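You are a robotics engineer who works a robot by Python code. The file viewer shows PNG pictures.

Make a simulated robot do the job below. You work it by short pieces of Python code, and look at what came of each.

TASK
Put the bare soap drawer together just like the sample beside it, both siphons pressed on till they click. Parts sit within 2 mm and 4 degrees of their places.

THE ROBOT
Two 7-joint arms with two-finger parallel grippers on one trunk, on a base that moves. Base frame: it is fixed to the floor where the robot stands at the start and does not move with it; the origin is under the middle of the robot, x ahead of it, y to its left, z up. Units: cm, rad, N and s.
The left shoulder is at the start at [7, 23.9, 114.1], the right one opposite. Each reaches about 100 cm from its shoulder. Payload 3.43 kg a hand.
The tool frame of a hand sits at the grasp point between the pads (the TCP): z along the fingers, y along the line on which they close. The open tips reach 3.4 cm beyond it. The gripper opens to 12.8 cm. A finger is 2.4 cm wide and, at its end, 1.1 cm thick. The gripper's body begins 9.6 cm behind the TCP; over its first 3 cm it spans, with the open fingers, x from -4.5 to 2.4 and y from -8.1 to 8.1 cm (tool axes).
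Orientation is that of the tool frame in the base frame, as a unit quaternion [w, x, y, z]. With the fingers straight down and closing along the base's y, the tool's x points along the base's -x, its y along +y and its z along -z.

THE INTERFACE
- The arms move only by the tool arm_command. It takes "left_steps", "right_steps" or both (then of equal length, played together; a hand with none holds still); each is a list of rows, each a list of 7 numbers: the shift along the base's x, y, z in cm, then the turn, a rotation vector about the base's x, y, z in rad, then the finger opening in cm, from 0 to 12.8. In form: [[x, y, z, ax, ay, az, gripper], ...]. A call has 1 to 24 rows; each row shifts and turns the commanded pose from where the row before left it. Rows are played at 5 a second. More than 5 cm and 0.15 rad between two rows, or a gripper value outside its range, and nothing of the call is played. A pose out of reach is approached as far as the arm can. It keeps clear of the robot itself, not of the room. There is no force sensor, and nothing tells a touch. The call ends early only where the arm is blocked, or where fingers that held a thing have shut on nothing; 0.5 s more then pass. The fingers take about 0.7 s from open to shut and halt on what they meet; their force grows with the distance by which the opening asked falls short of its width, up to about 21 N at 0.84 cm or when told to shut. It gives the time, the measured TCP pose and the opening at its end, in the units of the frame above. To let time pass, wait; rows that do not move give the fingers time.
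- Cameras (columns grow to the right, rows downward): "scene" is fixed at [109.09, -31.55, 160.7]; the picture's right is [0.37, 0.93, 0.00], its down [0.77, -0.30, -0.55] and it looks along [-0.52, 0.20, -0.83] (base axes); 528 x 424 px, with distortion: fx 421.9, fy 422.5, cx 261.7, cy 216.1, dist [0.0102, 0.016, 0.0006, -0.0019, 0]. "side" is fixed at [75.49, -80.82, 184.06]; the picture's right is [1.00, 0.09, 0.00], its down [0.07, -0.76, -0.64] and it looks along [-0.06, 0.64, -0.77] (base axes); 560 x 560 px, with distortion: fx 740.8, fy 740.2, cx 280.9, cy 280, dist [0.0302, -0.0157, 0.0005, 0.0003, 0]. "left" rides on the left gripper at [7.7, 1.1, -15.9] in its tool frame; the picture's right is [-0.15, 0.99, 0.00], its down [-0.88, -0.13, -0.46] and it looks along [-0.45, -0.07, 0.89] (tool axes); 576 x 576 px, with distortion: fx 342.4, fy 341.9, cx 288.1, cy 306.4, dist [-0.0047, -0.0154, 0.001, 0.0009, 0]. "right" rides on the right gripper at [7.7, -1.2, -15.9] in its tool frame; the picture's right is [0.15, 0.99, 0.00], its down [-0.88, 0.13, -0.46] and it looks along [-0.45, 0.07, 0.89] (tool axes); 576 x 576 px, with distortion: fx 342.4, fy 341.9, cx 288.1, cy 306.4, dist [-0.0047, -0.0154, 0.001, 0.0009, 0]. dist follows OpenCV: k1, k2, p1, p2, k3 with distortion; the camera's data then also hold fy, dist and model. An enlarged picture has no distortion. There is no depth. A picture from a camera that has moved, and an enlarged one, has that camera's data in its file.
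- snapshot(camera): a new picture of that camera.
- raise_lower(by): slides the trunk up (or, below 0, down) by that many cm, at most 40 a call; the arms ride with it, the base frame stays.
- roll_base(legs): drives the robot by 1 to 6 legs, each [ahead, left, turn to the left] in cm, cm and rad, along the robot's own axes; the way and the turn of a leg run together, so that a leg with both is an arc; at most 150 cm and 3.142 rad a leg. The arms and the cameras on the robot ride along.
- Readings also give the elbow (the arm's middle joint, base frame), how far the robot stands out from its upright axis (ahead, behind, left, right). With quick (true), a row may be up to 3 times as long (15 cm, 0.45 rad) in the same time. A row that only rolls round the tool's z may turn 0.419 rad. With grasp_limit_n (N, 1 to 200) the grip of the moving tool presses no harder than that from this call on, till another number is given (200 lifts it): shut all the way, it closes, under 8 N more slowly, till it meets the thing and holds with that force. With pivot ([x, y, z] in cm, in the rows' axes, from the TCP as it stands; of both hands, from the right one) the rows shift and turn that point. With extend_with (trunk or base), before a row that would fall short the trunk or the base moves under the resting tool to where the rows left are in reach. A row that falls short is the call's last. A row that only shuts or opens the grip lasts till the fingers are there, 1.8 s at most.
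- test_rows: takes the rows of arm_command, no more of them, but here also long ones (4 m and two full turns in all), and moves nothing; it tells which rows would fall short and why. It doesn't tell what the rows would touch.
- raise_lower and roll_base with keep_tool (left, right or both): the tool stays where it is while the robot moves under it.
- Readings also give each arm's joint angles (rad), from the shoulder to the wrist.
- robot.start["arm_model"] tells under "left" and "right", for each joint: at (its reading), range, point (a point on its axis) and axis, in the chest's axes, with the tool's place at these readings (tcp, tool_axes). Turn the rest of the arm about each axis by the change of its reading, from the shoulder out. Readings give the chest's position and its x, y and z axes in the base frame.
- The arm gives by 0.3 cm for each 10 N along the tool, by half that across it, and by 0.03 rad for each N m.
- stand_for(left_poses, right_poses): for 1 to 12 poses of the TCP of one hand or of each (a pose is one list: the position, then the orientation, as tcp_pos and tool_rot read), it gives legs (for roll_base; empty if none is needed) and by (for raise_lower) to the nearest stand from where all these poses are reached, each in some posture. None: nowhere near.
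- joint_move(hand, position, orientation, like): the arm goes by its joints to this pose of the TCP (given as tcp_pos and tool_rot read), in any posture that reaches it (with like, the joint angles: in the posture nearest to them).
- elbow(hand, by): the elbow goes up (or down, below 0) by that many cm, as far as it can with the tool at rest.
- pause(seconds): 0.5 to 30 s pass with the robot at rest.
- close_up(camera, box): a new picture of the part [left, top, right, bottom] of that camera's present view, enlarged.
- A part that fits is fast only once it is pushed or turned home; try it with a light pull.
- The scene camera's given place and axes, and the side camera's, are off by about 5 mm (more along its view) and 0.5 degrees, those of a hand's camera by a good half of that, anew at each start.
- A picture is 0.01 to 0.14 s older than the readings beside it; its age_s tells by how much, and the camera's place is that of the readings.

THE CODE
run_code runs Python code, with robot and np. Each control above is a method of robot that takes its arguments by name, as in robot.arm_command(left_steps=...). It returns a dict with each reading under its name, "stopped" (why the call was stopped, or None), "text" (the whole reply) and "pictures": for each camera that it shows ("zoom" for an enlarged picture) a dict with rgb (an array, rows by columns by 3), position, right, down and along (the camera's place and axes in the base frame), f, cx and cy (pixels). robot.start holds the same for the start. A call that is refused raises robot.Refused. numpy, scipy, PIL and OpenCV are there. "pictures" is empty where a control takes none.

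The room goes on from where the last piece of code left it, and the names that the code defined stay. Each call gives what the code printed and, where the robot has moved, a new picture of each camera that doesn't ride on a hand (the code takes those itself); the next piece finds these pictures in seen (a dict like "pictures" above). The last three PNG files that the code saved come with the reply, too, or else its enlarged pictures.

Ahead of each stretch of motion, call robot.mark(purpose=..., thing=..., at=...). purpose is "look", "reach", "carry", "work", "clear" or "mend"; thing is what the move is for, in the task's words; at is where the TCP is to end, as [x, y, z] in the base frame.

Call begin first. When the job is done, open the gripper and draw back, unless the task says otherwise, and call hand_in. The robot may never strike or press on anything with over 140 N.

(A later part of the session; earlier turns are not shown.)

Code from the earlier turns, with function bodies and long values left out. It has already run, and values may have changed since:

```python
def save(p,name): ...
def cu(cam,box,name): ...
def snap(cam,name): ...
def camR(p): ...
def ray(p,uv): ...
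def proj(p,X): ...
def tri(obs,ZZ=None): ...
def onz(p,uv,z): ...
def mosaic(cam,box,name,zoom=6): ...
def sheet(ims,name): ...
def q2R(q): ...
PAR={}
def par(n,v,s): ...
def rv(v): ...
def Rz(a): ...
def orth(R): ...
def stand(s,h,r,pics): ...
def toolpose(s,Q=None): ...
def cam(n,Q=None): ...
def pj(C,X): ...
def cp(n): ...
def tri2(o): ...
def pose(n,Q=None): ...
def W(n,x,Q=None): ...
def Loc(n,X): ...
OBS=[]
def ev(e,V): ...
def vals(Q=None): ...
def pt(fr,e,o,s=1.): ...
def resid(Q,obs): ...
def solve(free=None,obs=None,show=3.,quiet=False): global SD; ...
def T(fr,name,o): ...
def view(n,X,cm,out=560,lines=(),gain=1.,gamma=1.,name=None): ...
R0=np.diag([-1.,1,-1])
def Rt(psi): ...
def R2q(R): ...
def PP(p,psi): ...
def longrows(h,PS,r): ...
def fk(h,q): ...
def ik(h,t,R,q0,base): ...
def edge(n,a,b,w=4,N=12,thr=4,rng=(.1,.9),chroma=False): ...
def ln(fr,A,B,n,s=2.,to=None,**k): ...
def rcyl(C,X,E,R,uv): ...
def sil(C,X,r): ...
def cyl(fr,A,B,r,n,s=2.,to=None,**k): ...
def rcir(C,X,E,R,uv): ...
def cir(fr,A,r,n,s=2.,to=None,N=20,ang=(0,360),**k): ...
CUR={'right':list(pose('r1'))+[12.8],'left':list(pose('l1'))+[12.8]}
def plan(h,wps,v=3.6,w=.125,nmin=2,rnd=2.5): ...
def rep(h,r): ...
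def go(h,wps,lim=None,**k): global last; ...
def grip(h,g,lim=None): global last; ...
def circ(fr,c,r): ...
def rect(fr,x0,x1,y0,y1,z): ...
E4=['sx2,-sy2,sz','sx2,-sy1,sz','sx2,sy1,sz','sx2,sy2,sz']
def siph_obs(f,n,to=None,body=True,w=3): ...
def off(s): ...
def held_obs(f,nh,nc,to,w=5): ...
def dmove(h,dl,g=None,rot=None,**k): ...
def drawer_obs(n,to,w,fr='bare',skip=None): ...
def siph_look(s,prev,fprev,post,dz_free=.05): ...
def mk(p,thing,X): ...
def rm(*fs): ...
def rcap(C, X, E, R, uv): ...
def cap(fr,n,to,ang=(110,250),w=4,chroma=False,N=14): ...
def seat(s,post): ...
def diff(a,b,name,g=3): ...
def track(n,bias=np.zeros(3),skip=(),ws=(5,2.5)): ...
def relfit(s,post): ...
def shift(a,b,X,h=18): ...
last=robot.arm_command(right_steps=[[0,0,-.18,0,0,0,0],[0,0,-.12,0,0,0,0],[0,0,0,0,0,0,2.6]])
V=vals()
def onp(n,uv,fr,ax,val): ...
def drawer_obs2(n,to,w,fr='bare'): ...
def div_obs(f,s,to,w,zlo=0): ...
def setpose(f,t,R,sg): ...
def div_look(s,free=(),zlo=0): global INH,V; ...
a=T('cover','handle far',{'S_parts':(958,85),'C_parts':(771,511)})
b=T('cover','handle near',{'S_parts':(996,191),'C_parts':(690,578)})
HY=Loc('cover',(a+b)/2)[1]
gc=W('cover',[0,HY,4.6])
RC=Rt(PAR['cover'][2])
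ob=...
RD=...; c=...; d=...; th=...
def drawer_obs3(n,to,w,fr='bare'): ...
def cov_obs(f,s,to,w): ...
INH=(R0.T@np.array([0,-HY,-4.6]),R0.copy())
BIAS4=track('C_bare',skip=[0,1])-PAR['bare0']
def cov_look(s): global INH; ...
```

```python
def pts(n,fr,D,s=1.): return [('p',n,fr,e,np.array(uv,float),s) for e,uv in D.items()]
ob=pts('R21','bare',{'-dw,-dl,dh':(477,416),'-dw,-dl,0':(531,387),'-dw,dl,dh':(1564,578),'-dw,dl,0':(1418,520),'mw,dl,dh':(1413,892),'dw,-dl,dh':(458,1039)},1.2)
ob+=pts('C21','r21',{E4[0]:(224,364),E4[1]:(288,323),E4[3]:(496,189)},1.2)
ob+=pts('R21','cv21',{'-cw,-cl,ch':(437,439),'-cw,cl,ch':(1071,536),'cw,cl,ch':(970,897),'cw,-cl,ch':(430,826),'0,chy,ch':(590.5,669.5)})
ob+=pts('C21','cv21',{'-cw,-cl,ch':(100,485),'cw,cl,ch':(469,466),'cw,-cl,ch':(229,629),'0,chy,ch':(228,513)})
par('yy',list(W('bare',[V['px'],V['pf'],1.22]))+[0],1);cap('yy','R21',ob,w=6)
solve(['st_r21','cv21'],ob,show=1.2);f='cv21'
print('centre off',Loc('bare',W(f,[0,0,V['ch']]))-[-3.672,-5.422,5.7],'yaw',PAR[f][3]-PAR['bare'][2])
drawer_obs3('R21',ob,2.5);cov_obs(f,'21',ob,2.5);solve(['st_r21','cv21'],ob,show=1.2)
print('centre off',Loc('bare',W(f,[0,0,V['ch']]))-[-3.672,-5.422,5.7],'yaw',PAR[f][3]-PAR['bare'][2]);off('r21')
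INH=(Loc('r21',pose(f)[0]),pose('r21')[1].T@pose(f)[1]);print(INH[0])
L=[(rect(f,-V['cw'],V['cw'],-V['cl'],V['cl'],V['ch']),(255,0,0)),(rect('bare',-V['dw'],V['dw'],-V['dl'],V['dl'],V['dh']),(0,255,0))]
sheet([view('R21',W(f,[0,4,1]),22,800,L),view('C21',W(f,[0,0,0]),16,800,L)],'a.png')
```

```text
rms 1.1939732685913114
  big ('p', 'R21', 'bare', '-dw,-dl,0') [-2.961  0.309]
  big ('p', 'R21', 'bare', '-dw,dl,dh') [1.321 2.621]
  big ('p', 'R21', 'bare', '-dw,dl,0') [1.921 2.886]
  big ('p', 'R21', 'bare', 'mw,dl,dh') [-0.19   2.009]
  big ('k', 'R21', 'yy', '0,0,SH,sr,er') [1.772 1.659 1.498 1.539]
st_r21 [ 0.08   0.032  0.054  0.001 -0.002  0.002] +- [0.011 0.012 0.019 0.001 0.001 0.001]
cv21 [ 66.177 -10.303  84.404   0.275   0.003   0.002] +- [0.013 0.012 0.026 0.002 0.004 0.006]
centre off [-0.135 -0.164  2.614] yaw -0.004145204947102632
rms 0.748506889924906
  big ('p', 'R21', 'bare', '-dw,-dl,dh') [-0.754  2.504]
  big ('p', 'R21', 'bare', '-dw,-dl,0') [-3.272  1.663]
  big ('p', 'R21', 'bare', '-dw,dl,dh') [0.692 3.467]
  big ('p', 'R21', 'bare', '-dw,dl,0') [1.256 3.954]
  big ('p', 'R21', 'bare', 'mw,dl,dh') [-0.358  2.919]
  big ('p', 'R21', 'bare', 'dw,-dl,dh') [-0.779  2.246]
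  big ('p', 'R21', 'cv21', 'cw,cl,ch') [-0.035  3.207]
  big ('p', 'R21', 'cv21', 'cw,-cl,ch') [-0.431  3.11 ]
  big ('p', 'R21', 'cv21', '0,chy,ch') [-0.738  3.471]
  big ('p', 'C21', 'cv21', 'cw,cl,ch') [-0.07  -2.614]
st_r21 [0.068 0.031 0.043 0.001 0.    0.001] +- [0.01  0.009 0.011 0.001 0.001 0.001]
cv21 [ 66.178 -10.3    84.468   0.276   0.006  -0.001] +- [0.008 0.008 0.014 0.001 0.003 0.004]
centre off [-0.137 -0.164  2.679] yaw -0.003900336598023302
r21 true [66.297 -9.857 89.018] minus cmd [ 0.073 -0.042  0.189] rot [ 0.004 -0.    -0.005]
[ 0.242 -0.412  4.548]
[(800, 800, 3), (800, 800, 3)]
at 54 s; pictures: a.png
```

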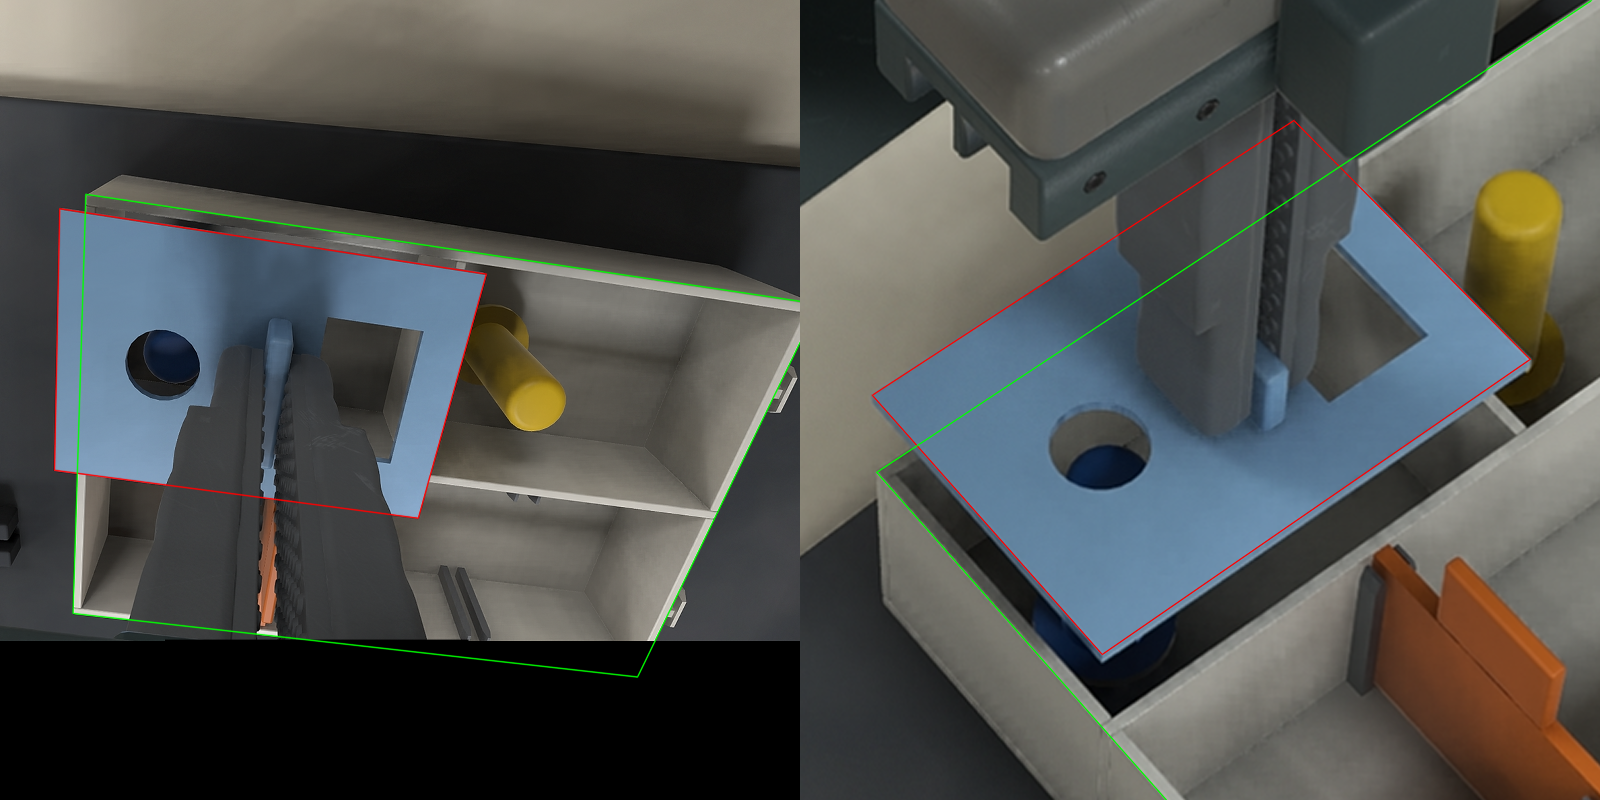

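```python
c=CUR['right'][0];R1=rv([0,0,.004])@CUR['right'][1];o=Rz(th)@np.array([.135,.165,0])
go('right',[(c+o+[0,0,-.45],R1,0),(c+o+[0,0,-1.75],R1,0)],v=.6,rnd=.2)
cov_look('22')
```

```text
6 rows stopped None | t 55.5 | tcp [66.29, -9.77, 87.12] err [-0.018 -0.151  0.041] rot err [0.004 0.001 0.003] | open 0.49 | q [1.3, 0.967, -1.33, 2.278, -1.679, 1.679, -1.866] | chest [15.26, 2.84, 114.05]
r22 tcp by cam [66.181 -9.725 87.114] reading [66.29 -9.77 87.12] drot [-0.001  0.002 -0.004]
rms 0.4253788052824452
rms 0.4263875015774509
drawer moved [0.001 0.    0.   ]
rms 0.14277454903714473
rms 0.14396383918218808
rms 0.14298116389150964
rms 0.20329122131924476
rms 0.2037423914959138
rms 0.09316153385805842
cv22 [ 66.219 -10.223  82.656   0.284   0.004   0.006] +- [0.008 0.007 0.013 0.002 0.004 0.005]
r22 true [66.335 -9.777 87.185] minus cmd [ 0.027 -0.158  0.105] rot [ 0.003  0.001 -0.   ]
in tool [ 0.235 -0.411  4.527] centre off [-0.07  -0.099  0.866] yaw 0.0044365695784649994
[[ -7.393 -10.951   6.565]
 [ -0.044 -10.918   6.521]
 [ -0.092  -0.091   6.568]
 [ -7.441  -0.124   6.612]]
[(800, 800, 3), (800, 800, 3)]
at 55 s; pictures: scene, side, a.png
```

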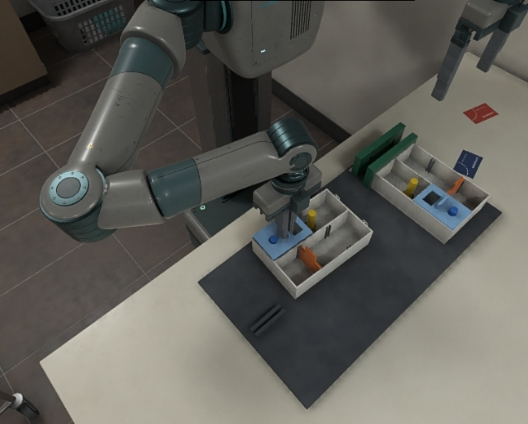

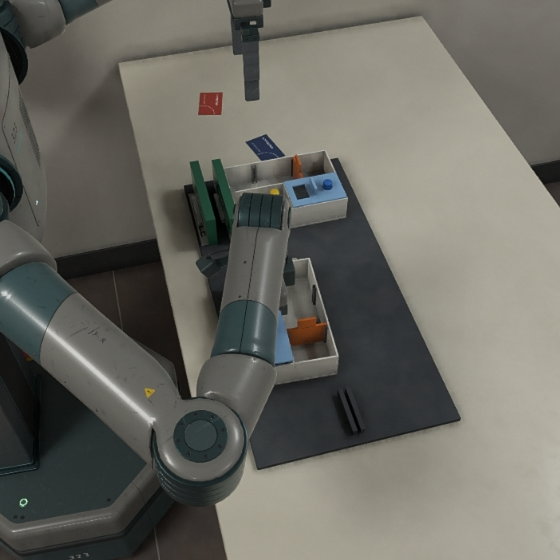

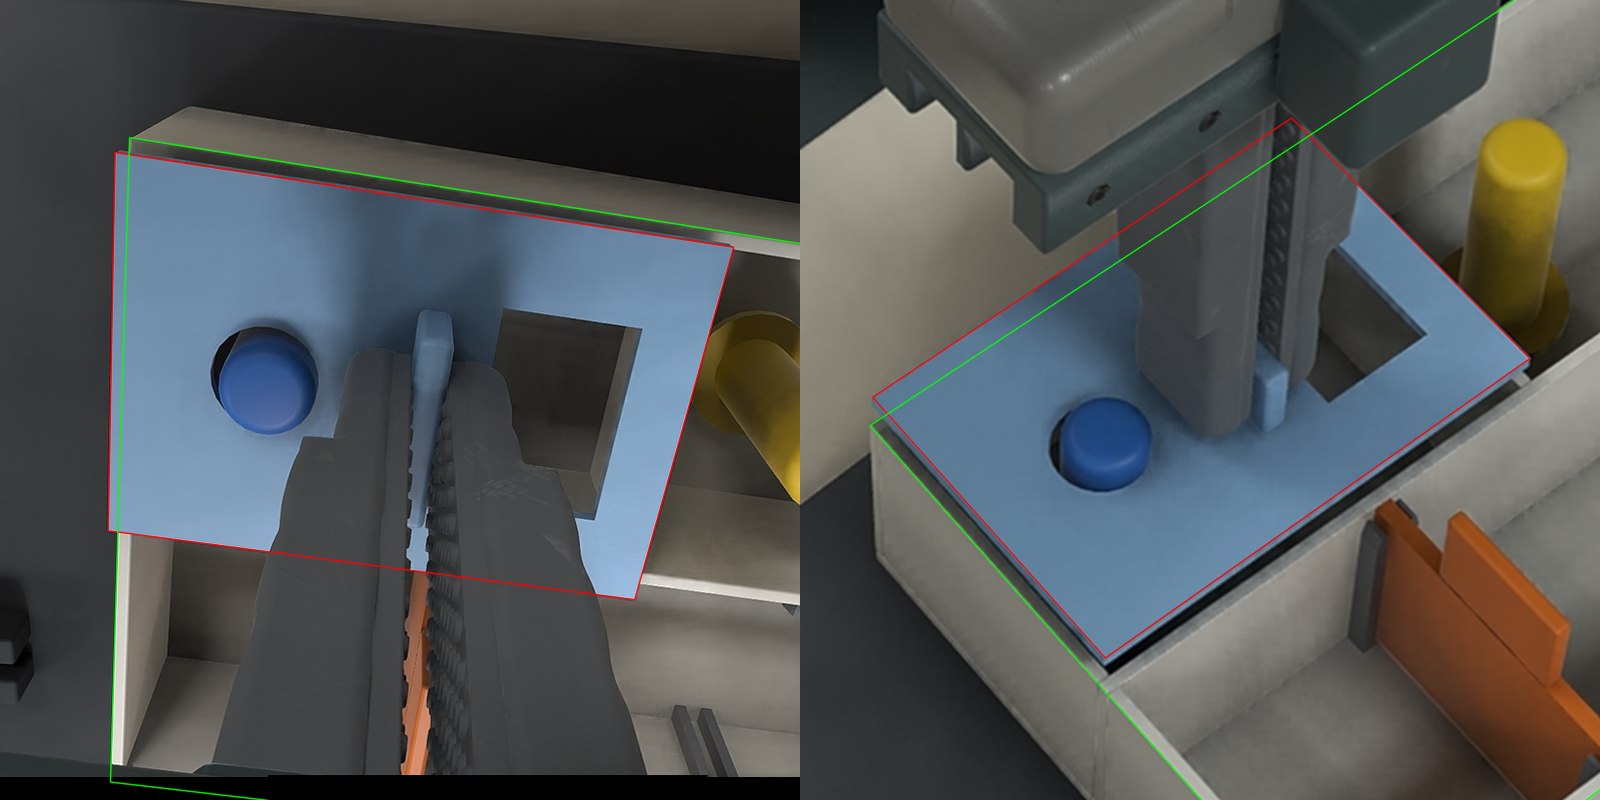

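```python
c=CUR['right'][0];R1=rv([0,0,-.003])@CUR['right'][1];o=Rz(th)@np.array([.08,.10,0])
go('right',[(c+o+[0,0,-.15],R1,0),(c+o+[0,0,-1.02],R1,0)],v=.35,rnd=.08)
cov_look('23')
```

```text
6 rows stopped None | t 56.7 | tcp [66.33, -9.75, 86.28] err [-0.027 -0.249  0.221] rot err [0.004 0.001 0.002] | open 0.49 | q [1.285, 0.963, -1.337, 2.276, -1.702, 1.669, -1.864] | chest [15.25, 2.85, 114.06]
r23 tcp by cam [66.142 -9.658 86.432] reading [66.33 -9.75 86.28] drot [-0.002 -0.001 -0.003]
rms 0.42405306656305525
rms 0.4255157339129037
drawer moved [ 0. -0. -0.]
rms 0.1585515317946861
rms 0.15850856100295338
rms 0.15843243398498952
rms 0.7957243439913142
rms 0.5700375125875884
rms 0.5163496235509563
cv23 [ 66.227 -10.142  81.926   0.286   0.01    0.025] +- [0.008 0.007 0.013 0.002 0.004 0.005]
r23 true [66.329 -9.678 86.385] minus cmd [-0.029 -0.177  0.326] rot [ 0.003 -0.001  0.001]
in tool [ 0.235 -0.429  4.457] centre off [-0.024 -0.028  0.136] yaw 0.006051290534304032
[[ -7.337 -10.886   5.875]
 [  0.01  -10.841   5.69 ]
 [ -0.055  -0.014   5.797]
 [ -7.402  -0.06    5.983]]
[(800, 800, 3), (800, 800, 3)]
at 57 s; pictures: scene, side, a.png
```

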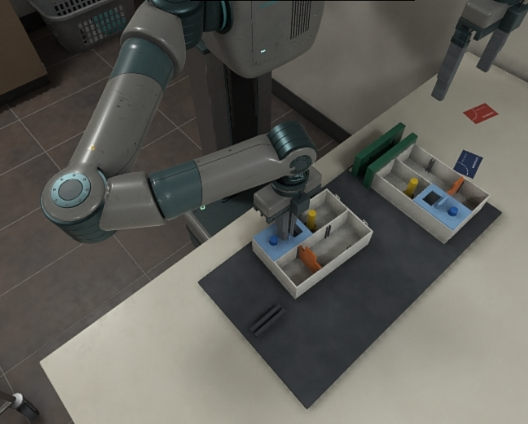

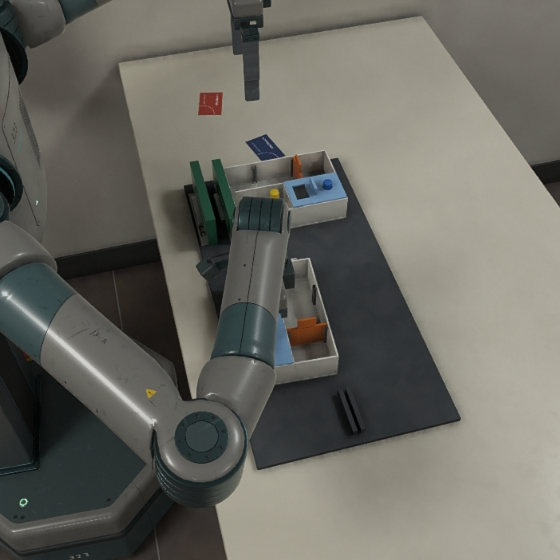

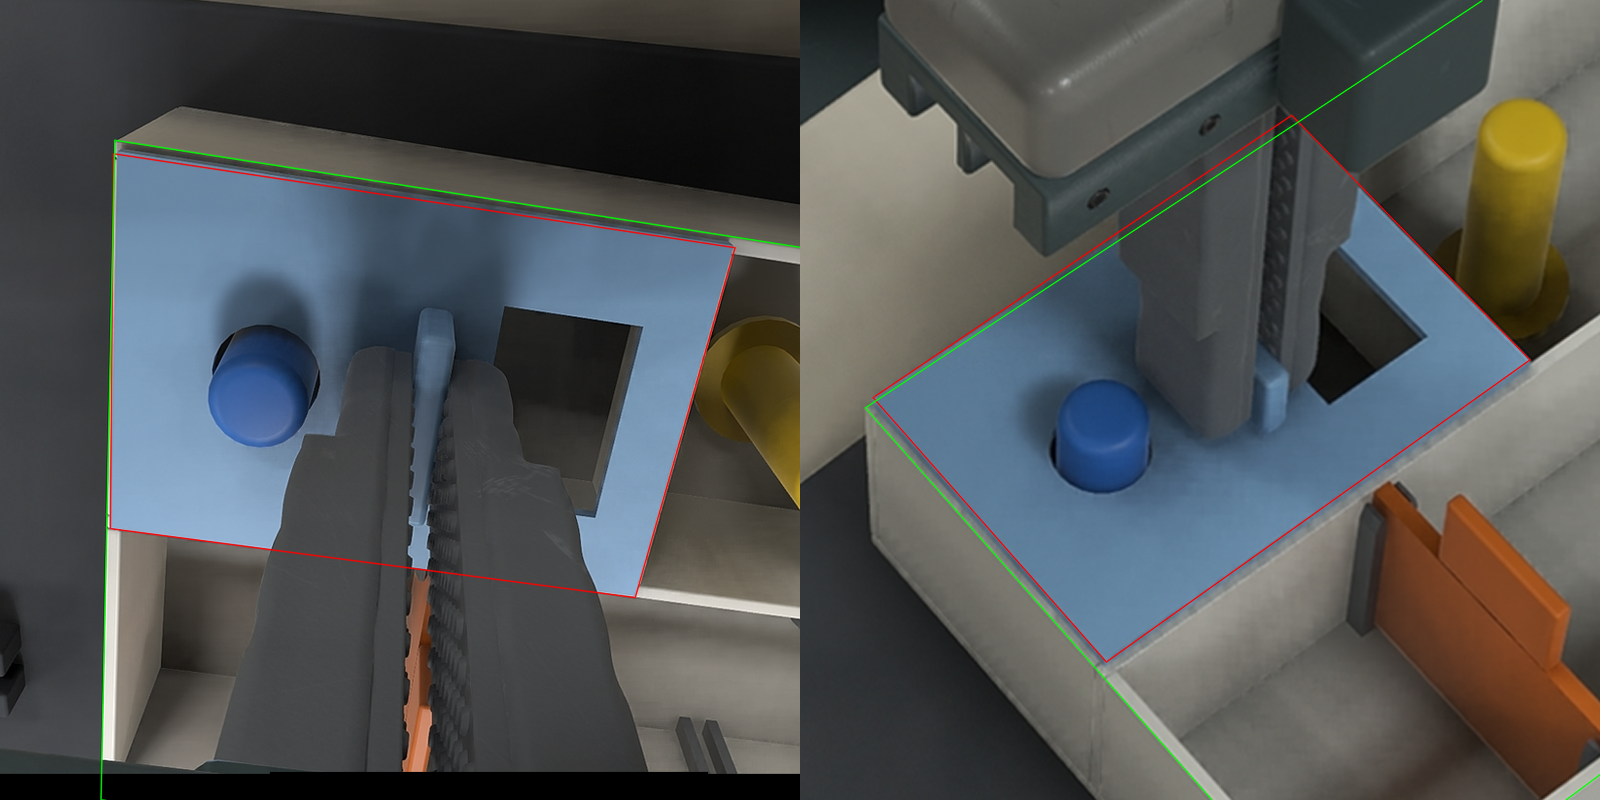

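```python
V=vals();gg=W('green',[0,0,V['gh']-1.3+3.4]);RG=Rt(PAR['green'][2])
c=CUR['right'][0]
mk('clear','blue cover',[62,-30,96])
grip('right',1.35)
rr,er=plan('right',[(np.r_[c[:2],93.],RD,1.35),(np.array([62.,-30,96]),RD,4.)],rnd=3,v=2.6)
lr,el=plan('left',[(gg+[0,0,2.6],RG,3.4)],w=.14)
n=max(len(rr),len(lr));rr+=[[0,0,0,0,0,0,er[2]]]*(n-len(rr));lr=[[0,0,0,0,0,0,12.8]]*(n-len(lr))+lr
tx=robot.test_rows(left_steps=lr,right_steps=rr)['text'];print(n,tx)
if 'every row' in tx:
    mk('reach','green front',gg)
    last=robot.arm_command(left_steps=lr,right_steps=rr);CUR['left']=el;CUR['right']=er;rep('left',last);rep('right',last)
    mosaic('left',[100,0,480,400],'L24',zoom=2.6);stand('l24','left',last,['L24']);mosaic('scene',[245,70,450,305],'C24',zoom=5);mosaic('side',[160,100,365,395],'S24',zoom=4)
```

```text
stopped None | t 57.3 | tcp [66.4, -9.7, 86.03] err [ 0.043 -0.199 -0.029] rot err [0.004 0.001 0.002] | open 1.3 | q [1.281, 0.963, -1.339, 2.274, -1.705, 1.667, -1.866] | chest [15.27, 2.85, 114.05]
15 every row is in reach
stopped None | t 61.3 | tcp [50.47, 23.31, 88.64] err [-0.046 -0.085  0.022] rot err [ 0.001  0.002 -0.003] | open 3.51 | q [1.566, 0.548, -1.625, 2.386, -1.614, 1.536, 0.333] | chest [15.15, 2.8, 114.1]
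stopped None | t 61.3 | tcp [61.93, -30.12, 96.01] err [-0.07 -0.12  0.01] rot err [0.006 0.003 0.001] | open 4.12 | q [1.358, 1.548, -1.157, 2.363, -1.428, 1.712, -2.327] | chest [15.15, 2.8, 114.1]
l24 tcp by cam [50.28  23.389 88.629] reading [50.47 23.31 88.64] drot [-0.001  0.004  0.002]
at 61 s; pictures: scene, side, L24.png, C24.png, S24.png
```

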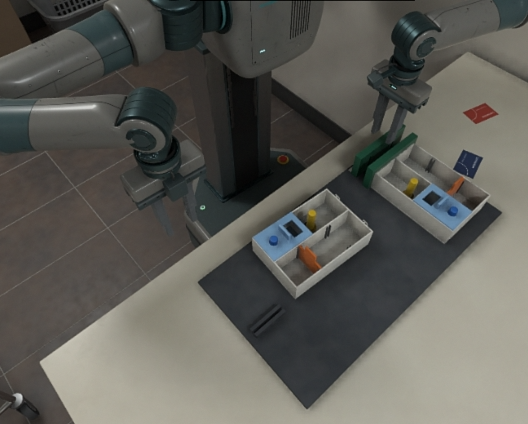

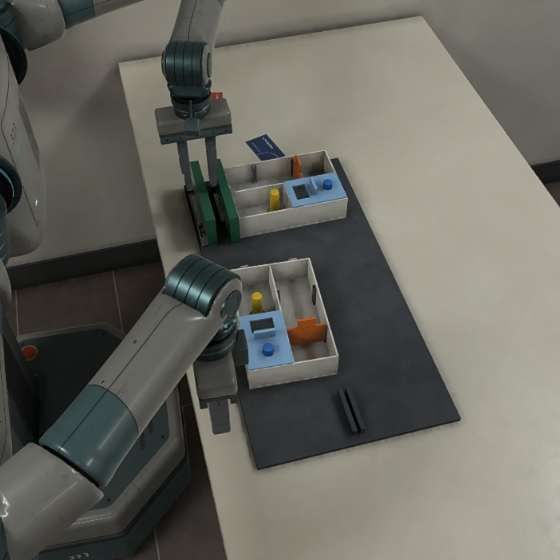

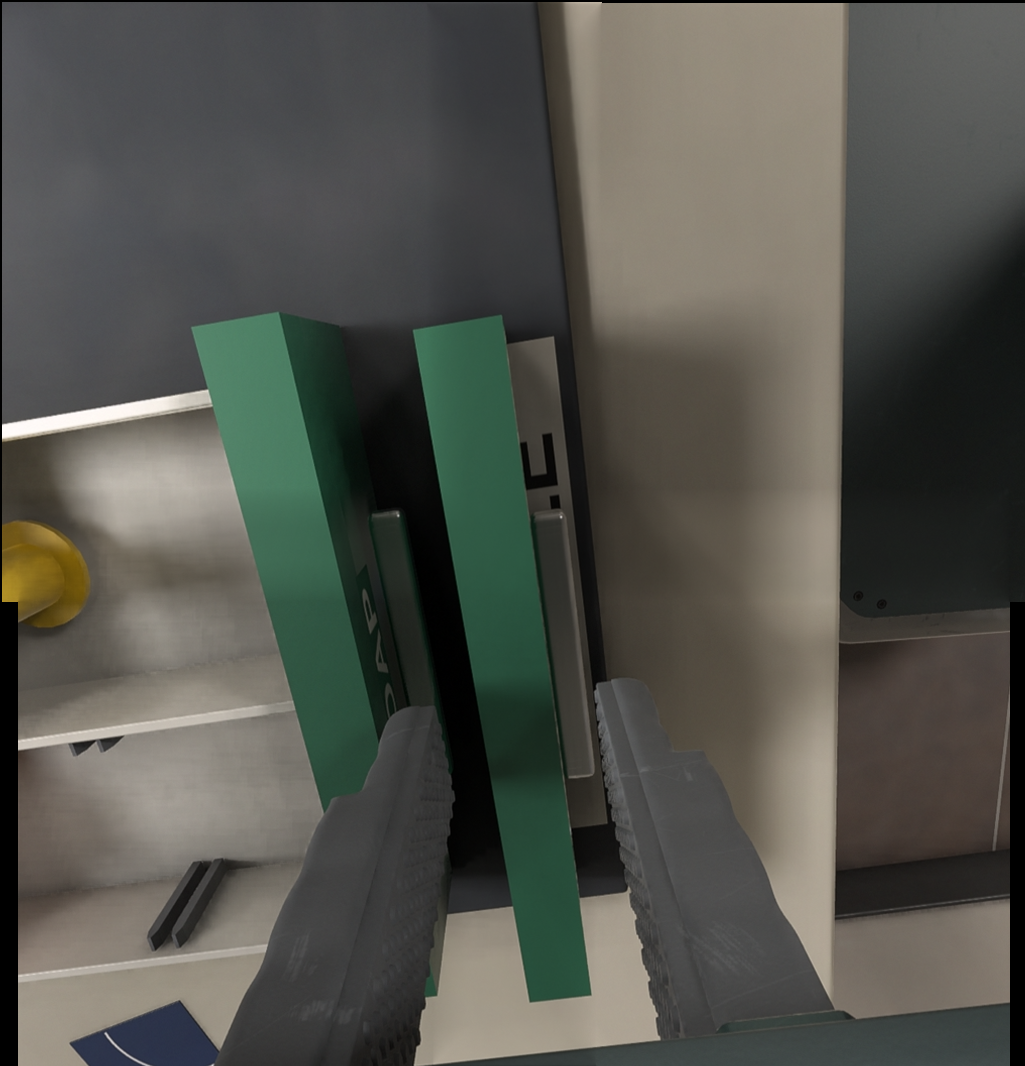

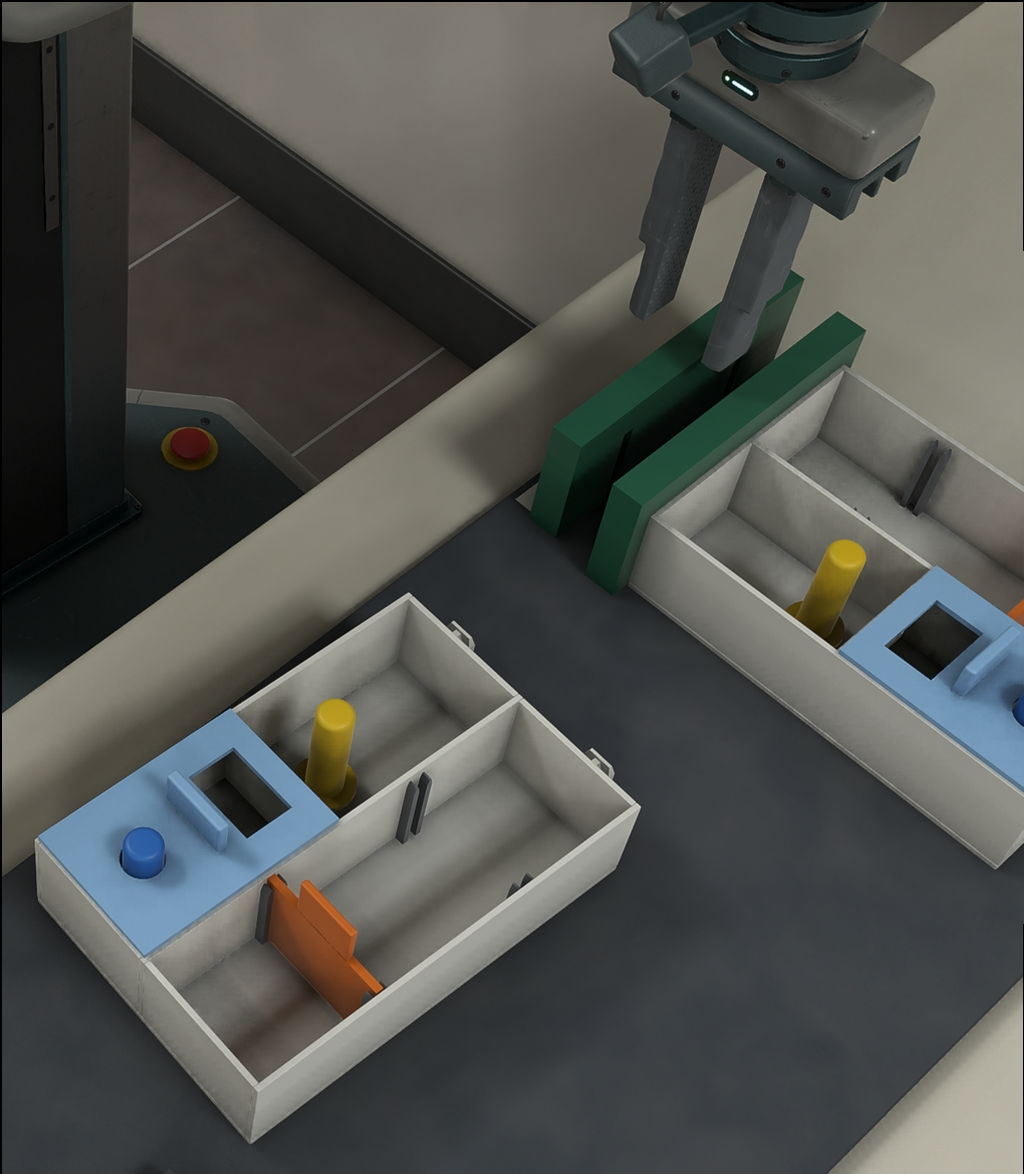

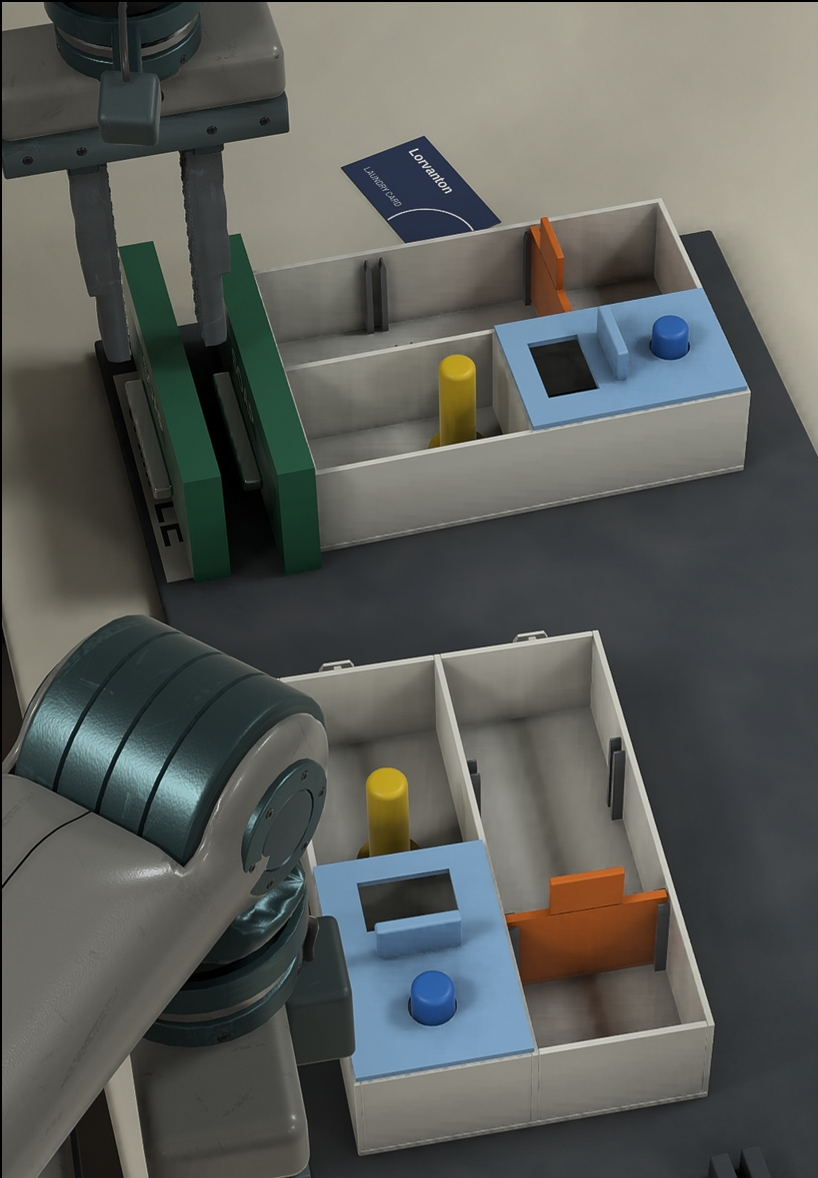

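```python
OBS+=pts('L24','green',{'-gw,gt,gh':(502,315),'-gw,-gt,gh':(413,330),'gw,gt,gh':(591,995),'gw,-gt,gh':(529,1002)})
OBS+=pts('L24','samp',{'-gw,gy+gt,gh+gz':(279,312),'-gw,gy-gt,gh+gz':(191,327)})+pts('L24',None,{'k0':(180,1001),'k1':(70,1042)})
OBS+=pts('S24','l24',{'sx,sy2,sz':(28,160),'sx,sy1,sz':(82,151),'sx,-sy1,sz':(212,130),'sx,-sy2,sz':(264,121)})+pts('C24','l24',{'sx,sy1,sz':(675,95),'sx,-sy1,sz':(781,163),'sx,-sy2,sz':(825,192)})
solve(['st_l24','cam_left','st_l0','st_l1','green','samp','gw','gt','gh','gy','gz','k0','k1','k2'],show=2.4)
V=vals();d=off('l24');print(Loc('l24',W('green',[[0,0,V['gh']],[8.6,0,V['gh']]])))
gg=W('green',[0,0,V['gh']-1.3+3.4]);GZ=V['gh']-1.3+3.4
assert np.linalg.norm(d)<.4
go('left',[(gg-d,RG,3.1)],v=1.5)
grip('left',0)
if 1.4<last['left_opening']<2.0:
    th=PAR['bare'][2];RD=Rt(th)
    tg=W('bare',[0,V['gy'],6.2+GZ]);d=np.array([-.08,0,0.])
    mk('carry','green front',W('bare',[0,V['gy'],.08+GZ]))
    c=CUR['left'][0];zt=77+10.+GZ
    go('left',[(np.r_[c[:2],zt],RG,0),(np.r_[(tg-d)[:2],zt-.7],RD,0),(tg-d,RD,0)],rnd=2.3,v=3.0,w=.125)
    mosaic('left',[0,0,420,400],'L25',zoom=2.6);stand('l25','left',last,['L25']);mosaic('scene',[290,130,400,260],'C25');mosaic('side',[205,160,345,310],'S25')
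```

```text
rms 5.115608710709509
  big ('p', 'L24', None, 'k0') [106.506 139.211]
st_l24 [0.057 0.011 0.055 0.001 0.001 0.001] +- [0.014 0.017 0.022 0.001 0.001 0.001]
cam_left [-0.202 -0.036  0.157  0.002  0.004  0.006 -0.   ] +- [0.012 0.011 0.013 0.001 0.001 0.001 0.001]
st_l0 [-0.071  0.03   0.02  -0.     0.001 -0.001] +- [0.022 0.022 0.023 0.001 0.001 0.001]
st_l1 [-0.023 -0.009  0.022 -0.001 -0.001 -0.   ] +- [0.041 0.034 0.032 0.001 0.001 0.001]
green [50.511 23.395  1.914] +- [0.009 0.012 0.001]
samp [66.105 28.223  1.913] +- [0.009 0.009 0.001]
gw [8.596] +- [0.008]
gt [0.896] +- [0.005]
gh [6.953] +- [0.018]
gy [11.934] +- [0.012]
gz [0.071] +- [0.021]
k0 [55.899 47.579 76.037] +- [0.025 0.051 0.061]
k1 [65.172 43.732 76.   ] +- [0.022 0.044 0.052]
k2 [60.242 50.65  76.084] +- [0.03  0.055 0.073]
l24 true [50.432 23.361 88.689] minus cmd [-0.084 -0.035  0.071] rot [ 0.002  0.005 -0.001]
[[ 0.011 -0.106  4.766]
 [-8.589 -0.098  4.796]]
5 rows stopped None | t 62.6 | tcp [50.63, 23.48, 86.18] err [0.035 0.051 0.228] rot err [ 0.003  0.005 -0.003] | open 3.19 | q [1.518, 0.548, -1.656, 2.374, -1.682, 1.525, 0.325] | chest [15.15, 2.81, 114.1]
stopped None | t 63.1 | tcp [50.64, 23.48, 86.16] err [0.045 0.051 0.208] rot err [ 0.003  0.005 -0.003] | open 1.73 | q [1.517, 0.548, -1.656, 2.372, -1.682, 1.525, 0.325] | chest [15.13, 2.81, 114.1]
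20 rows stopped None | t 67.6 | tcp [65.14, 7.5, 92.31] err [ 0.056 -0.085  0.088] rot err [ 0.002 -0.002  0.001] | open 1.73 | q [1.587, 0.101, -1.536, 1.794, -1.555, 1.602, -1.442] | chest [15.26, 2.79, 114.01]
l25 tcp by cam [64.844  7.562 92.314] reading [65.14  7.5  92.31] drot [-0.002 -0.001  0.002]
at 68 s; pictures: scene, side, L25.png, C25.png, S25.png
```

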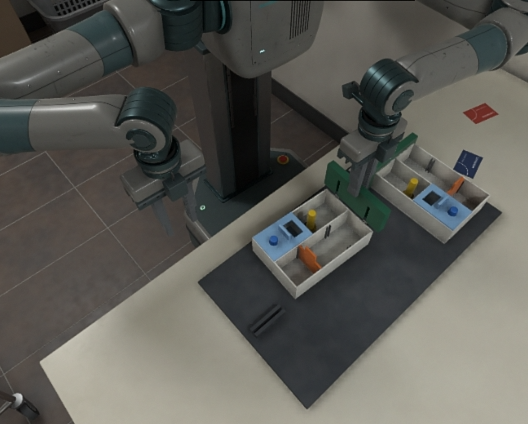

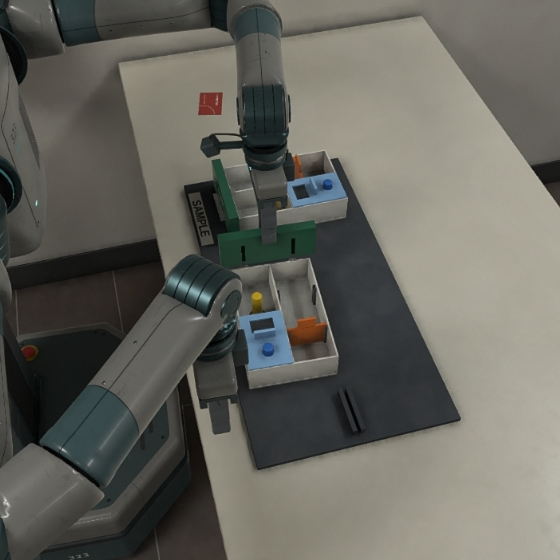

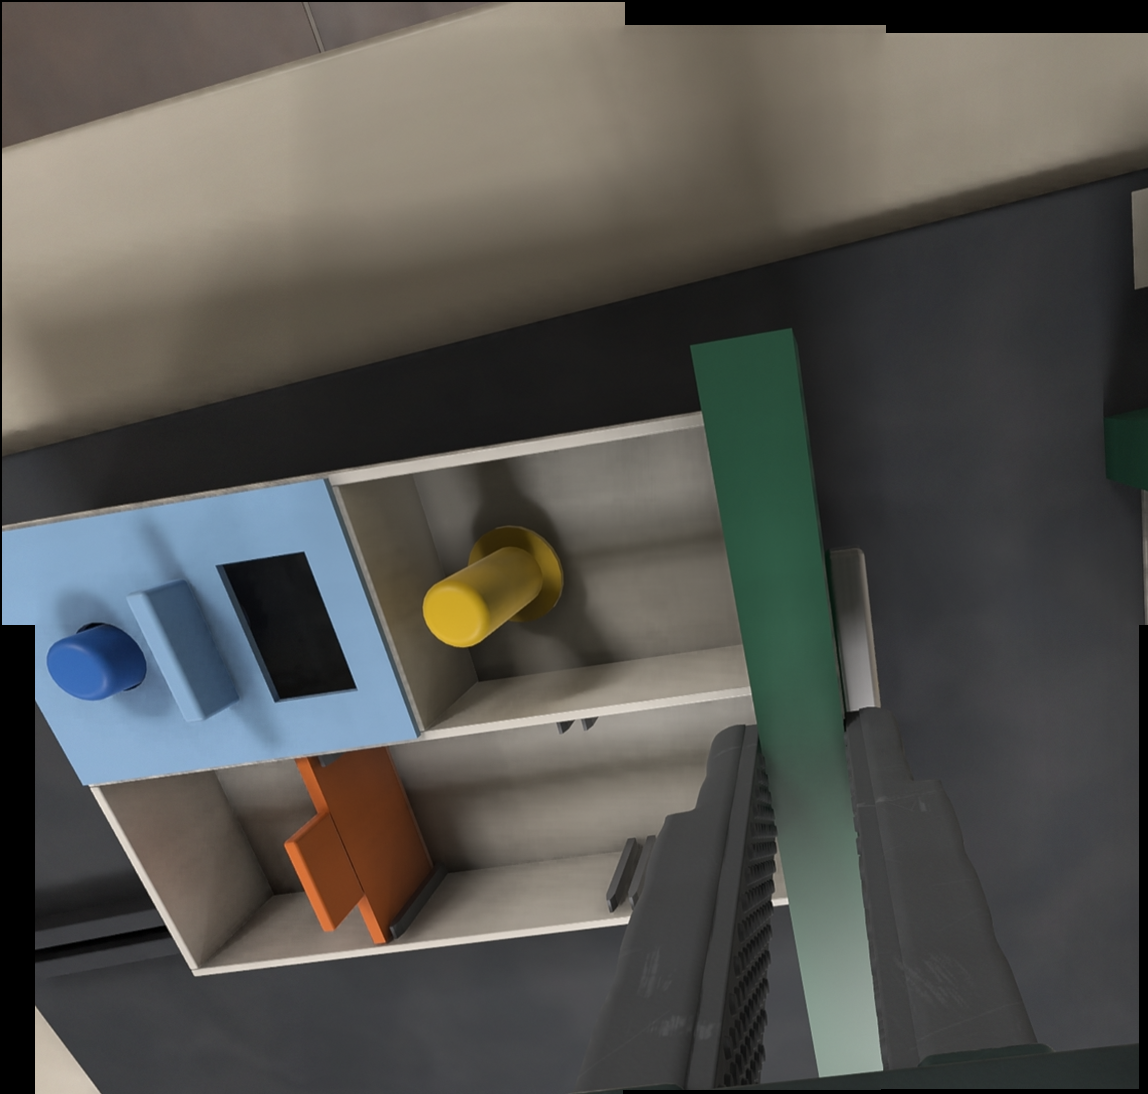

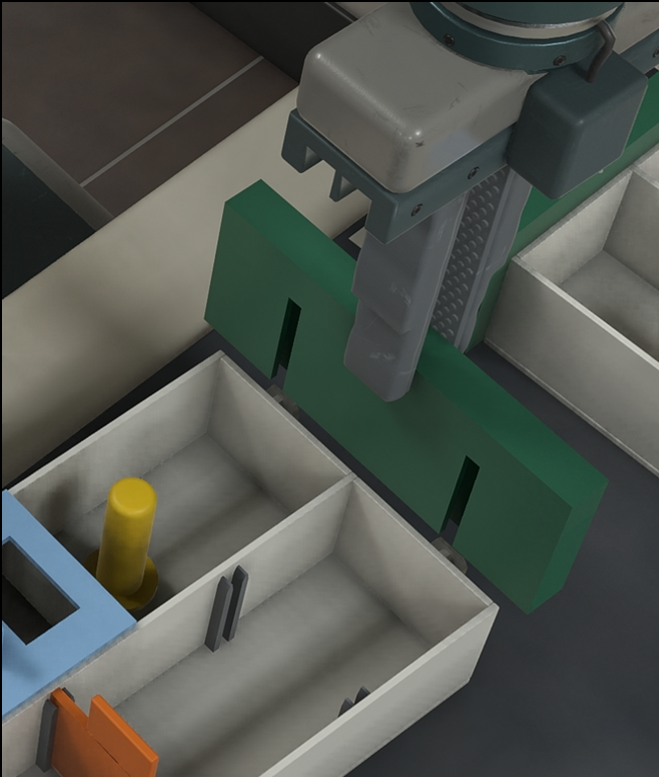

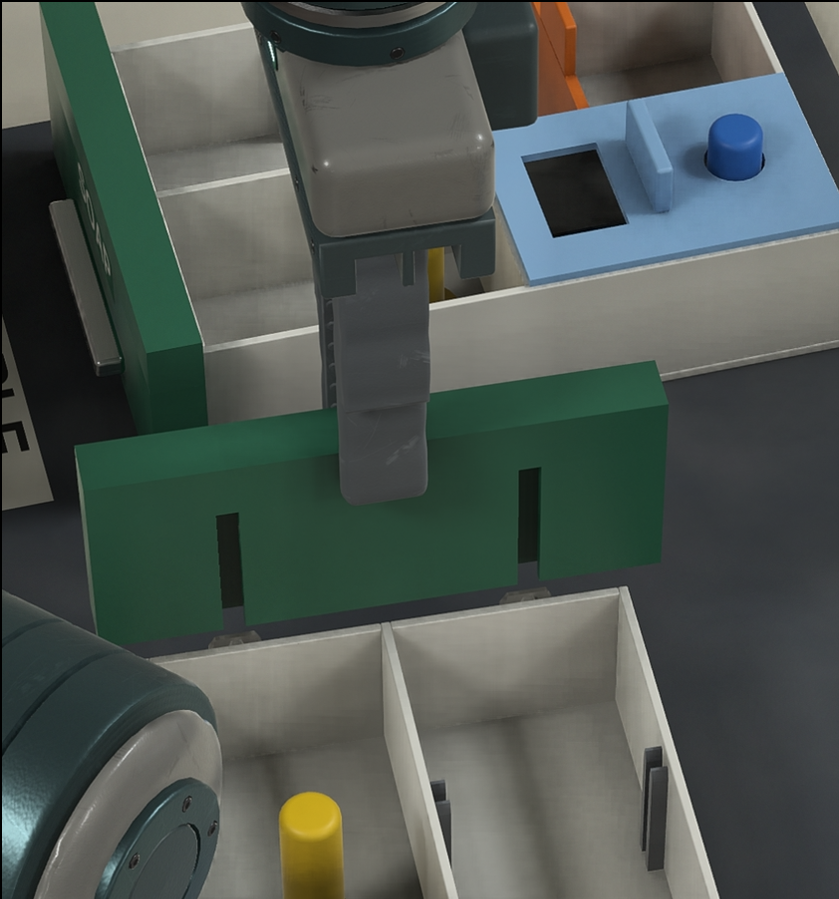

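```python
OBS[:]=[o for o in OBS if o[:4]!=('p','L24',None,'k0')]
DE2=[('C','-dw,2,dh','-dw,dl,dh'),('C','dw,0,0.03','dw,dl,0.03'),('C','.3,dl-.3,dh','dw-.3,dl-.3,dh'),('C','-dw+.3,dl-.3,dh','-.3,dl-.3,dh'),('C','dw-.3,5.5,dh','dw-.3,dl-.3,dh'),('C','-.15,5,dh','-.15,dl-.3,dh'),
     ('S','dw,3,dh','dw,dl,dh'),('S','.3,dl-.3,dh','dw-.3,dl-.3,dh'),('S','-6,dl-.3,dh','-.3,dl-.3,dh'),('S','-.15,3,dh','-.15,dl-.3,dh')]
def track2(nc,ns):
    par('tmp',PAR['bare'],5)
    for w in(5,2.5):
        ob=[]
        for c,a,b in DE2: ln('tmp',a,b,nc if c=='C' else ns,to=ob,w=w,s=1.)
        solve(['tmp'],ob,quiet=True,show=1.5 if w<3 else 99)
    return PAR['tmp'].copy()
B5=track2('C_bare','S_bare')-PAR['bare0'];print(B5)
def dr4(n,to,w):
    for a,b in[('-dw,.5,dh','-dw,8.5,dh'),('dw,-dl,dh','dw,3,dh'),('.15,.5,dh','.15,9,dh'),('.3,-dl,dh','dw,-dl,dh'),('-dw+.3,.15,dh','-.3,.15,dh')]:ln('bare',a,b,n,to=to,w=w,s=1.)
    cap('yy',n,to,w=w)
def gr_obs(f,s,to,w,low=True):
    h,c,sd='L'+s,'C'+s,'S'+s
    for a,b in[('-gw,-gt,gh','-gw,gt,gh'),('-gw,-gt,gh','-2.5,-gt,gh'),('3.5,-gt,gh','7,-gt,gh')]:ln(f,a,b,h,to=to,w=w,s=1.)
    for a,b in[('-gw,-gt,gh','-gw,gt,gh'),('-gw,gt,gh','-6,gt,gh'),('3,gt,gh','gw,gt,gh'),('gw,gt,0','gw,gt,gh'),('gw,-gt,0','gw,gt,0')]+([('-gw,-gt,0','-gw,-gt,gh'),('-3,-gt,0','3,-gt,0')] if low else [('-gw,-gt,4','-gw,-gt,gh')]):ln(f,a,b,c,to=to,w=w,s=1.,thr=2.5,N=10)
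    for a,b in[('-gw,gt,gh','-gw,-gt,gh'),('-4,gt,gh','-1.8,gt,gh'),('2,gt,gh','gw,gt,gh'),('gw,-gt,0','gw,-gt,gh')]+([('-3,-gt,0','3,-gt,0'),('5.5,-gt,0','gw,-gt,0')] if low else []):ln(f,a,b,sd,to=to,w=w,s=1.,thr=2.5,N=10)
INH=(np.array([0,0,GZ+.1]),R0.copy())
def gr_look(s,low=True,new=True,extra=[]):
    global INH
    if new:
        mosaic('left',[0,100,420,400],'L'+s,zoom=3.2);mosaic('scene',[290,130,400,260],'C'+s);mosaic('side',[205,160,345,310],'S'+s);stand('l'+s,'left',last,['L'+s]);rm('L'+s,'C'+s,'S'+s)
    x=track2('C'+s,'S'+s)-B5;print('drawer moved',x-PAR['bare']);PAR['bare']=x
    par('yy',list(W('bare',[V['px'],V['pf'],1.22]))+[0],1)
    for w in(7,4,2.5):
        ob=list(extra);dr4('L'+s,ob,w);solve(['st_l'+s],ob,quiet=True,show=1.5 if w<3 else 99)
    t,R=pose('l'+s);f='g'+s;setpose(f,t+R@INH[0],R@INH[1],[.5,.5,.5,.03,.03,.03])
    for w in(8,4,2.5):
        ob=[];gr_obs(f,s,ob,w,low);solve([f],ob,quiet=w>3,show=1.5 if w<3 else 99)
    INH=(Loc('l'+s,pose(f)[0]),R.T@pose(f)[1]);off('l'+s)
    print('in tool',INH[0],'yaw',PAR[f][3]-PAR['bare'][2]);print(Loc('bare',W(f,[[-4.5,0,0],[4.5,0,0],[0,0,V['gh']]]))-[[-4.5,V['gy'],0],[4.5,V['gy'],0],[0,V['gy'],V['gh']]])
    L=[(rect(f,-V['gw'],V['gw'],-V['gt'],V['gt'],z),(255,0,0)) for z in(0,V['gh'])]+[(rect('bare',-V['dw'],V['dw'],-V['dl'],V['dl'],V['dh']),(0,255,255))]
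    sheet([view('L'+s,W(f,[-2,-4,1]),20,600,L),view('C'+s,W(f,[0,0,3]),17,600,L),view('S'+s,W(f,[0,0,3]),19,600,L)],'a.png')
gr_look('25',new=False,extra=pts('C25','l25',{E4[0]:(416,211),E4[1]:(473,173)}))
```

```text
rms 0.6985422366279368
rms 0.45123085089428855
[ 0.002  0.04  -0.   ]
rms 0.7151004672076378
rms 0.7347019621813611
drawer moved [-0.035  0.043 -0.003]
rms 0.6531254212647938
rms 0.5967289659082841
rms 0.5962457473881237
  big ('p', 'C25', 'l25', 'sx2,-sy1,sz') [-0.483  2.438]
rms 1.2319225080915683
rms 0.9518355945042486
rms 0.7320312276748866
  big ('l', 'L25', 'g25', '(-gw,-gt,gh),(-gw,gt,gh)') [1.49  1.493 1.458 1.479]
g25 [64.975  7.574 83.172  0.28  -0.    -0.   ] +- [0.008 0.01  0.008 0.001 0.002 0.001]
l25 true [65.025  7.597 92.157] minus cmd [-0.059  0.013 -0.065] rot [-0.001 -0.006 -0.003]
in tool [0.107 0.017 8.985] yaw 0.003326451050805701
[[-0.043 -0.068  6.202]
 [-0.043 -0.038  6.203]
 [-0.044 -0.05   6.203]]
[(600, 600, 3), (600, 600, 3), (600, 600, 3)]
at 68 s; pictures: a.png
```

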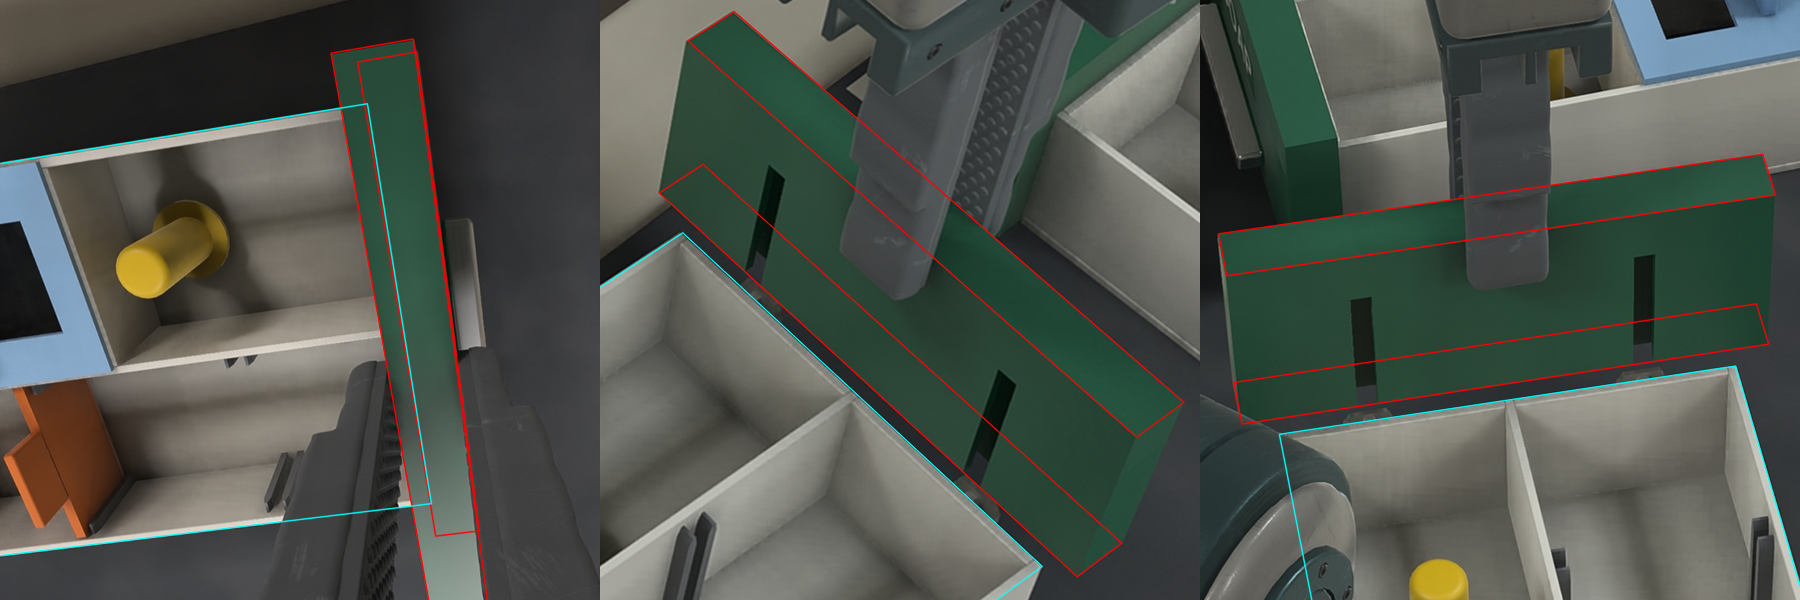

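```python
DE2=[('C','-dw,2,dh','-dw,dl,dh'),('C','dw,0,0.03','dw,dl,0.03'),('C','-2.5,dl,dh','3,dl,dh'),('C','dw,dl,0','dw,dl,dh'),
     ('S','dw,1,dh','dw,dl,dh'),('S','-3,dl,dh','3,dl,dh'),('S','5.7,dl,dh','dw,dl,dh')]
B5=track2('C_bare','S_bare')-PAR['bare0'];print(B5);print(track2('C20','S20')-B5,track2('C25','S25')-B5,track('C23',BIAS4,skip=[0,1]))
gr_look('25',new=False,extra=pts('C25','l25',{E4[0]:(416,211),E4[1]:(473,173)}));rm('a')
```

```text
rms 0.42884217334175634
rms 0.4283431382275075
[0.    0.035 0.001]
rms 0.6485656163520751
rms 0.44856436794519666
rms 0.4956784423668318
rms 0.4935043250242548
rms 0.4252041063687837
rms 0.42538946720658116
[68.293 -3.886  0.279] [68.295 -3.888  0.28 ] [68.299 -3.886  0.28 ]
rms 0.4956784423668318
rms 0.4935043250242548
drawer moved [ 0.031 -0.046  0.003]
rms 1.5815281680256752
rms 1.5839371660419692
rms 0.6841495492029133
  big ('p', 'C25', 'l25', 'sx2,-sy1,sz') [-0.662  2.741]
rms 1.1061783907238714
rms 0.8350050340932063
rms 0.6081407318468292
g25 [64.979  7.558 83.198  0.281  0.001  0.   ] +- [0.008 0.01  0.008 0.001 0.002 0.001]
l25 true [65.032  7.568 92.168] minus cmd [-0.052 -0.016 -0.054] rot [-0.002 -0.006 -0.001]
in tool [0.1   0.034 8.97 ] yaw 0.0017119181645027792
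[[-0.028 -0.025  6.23 ]
 [-0.028 -0.01   6.226]
 [-0.025 -0.025  6.228]]
[(600, 600, 3), (600, 600, 3), (600, 600, 3)]
at 68 s; pictures: none, as the robot has not moved
```

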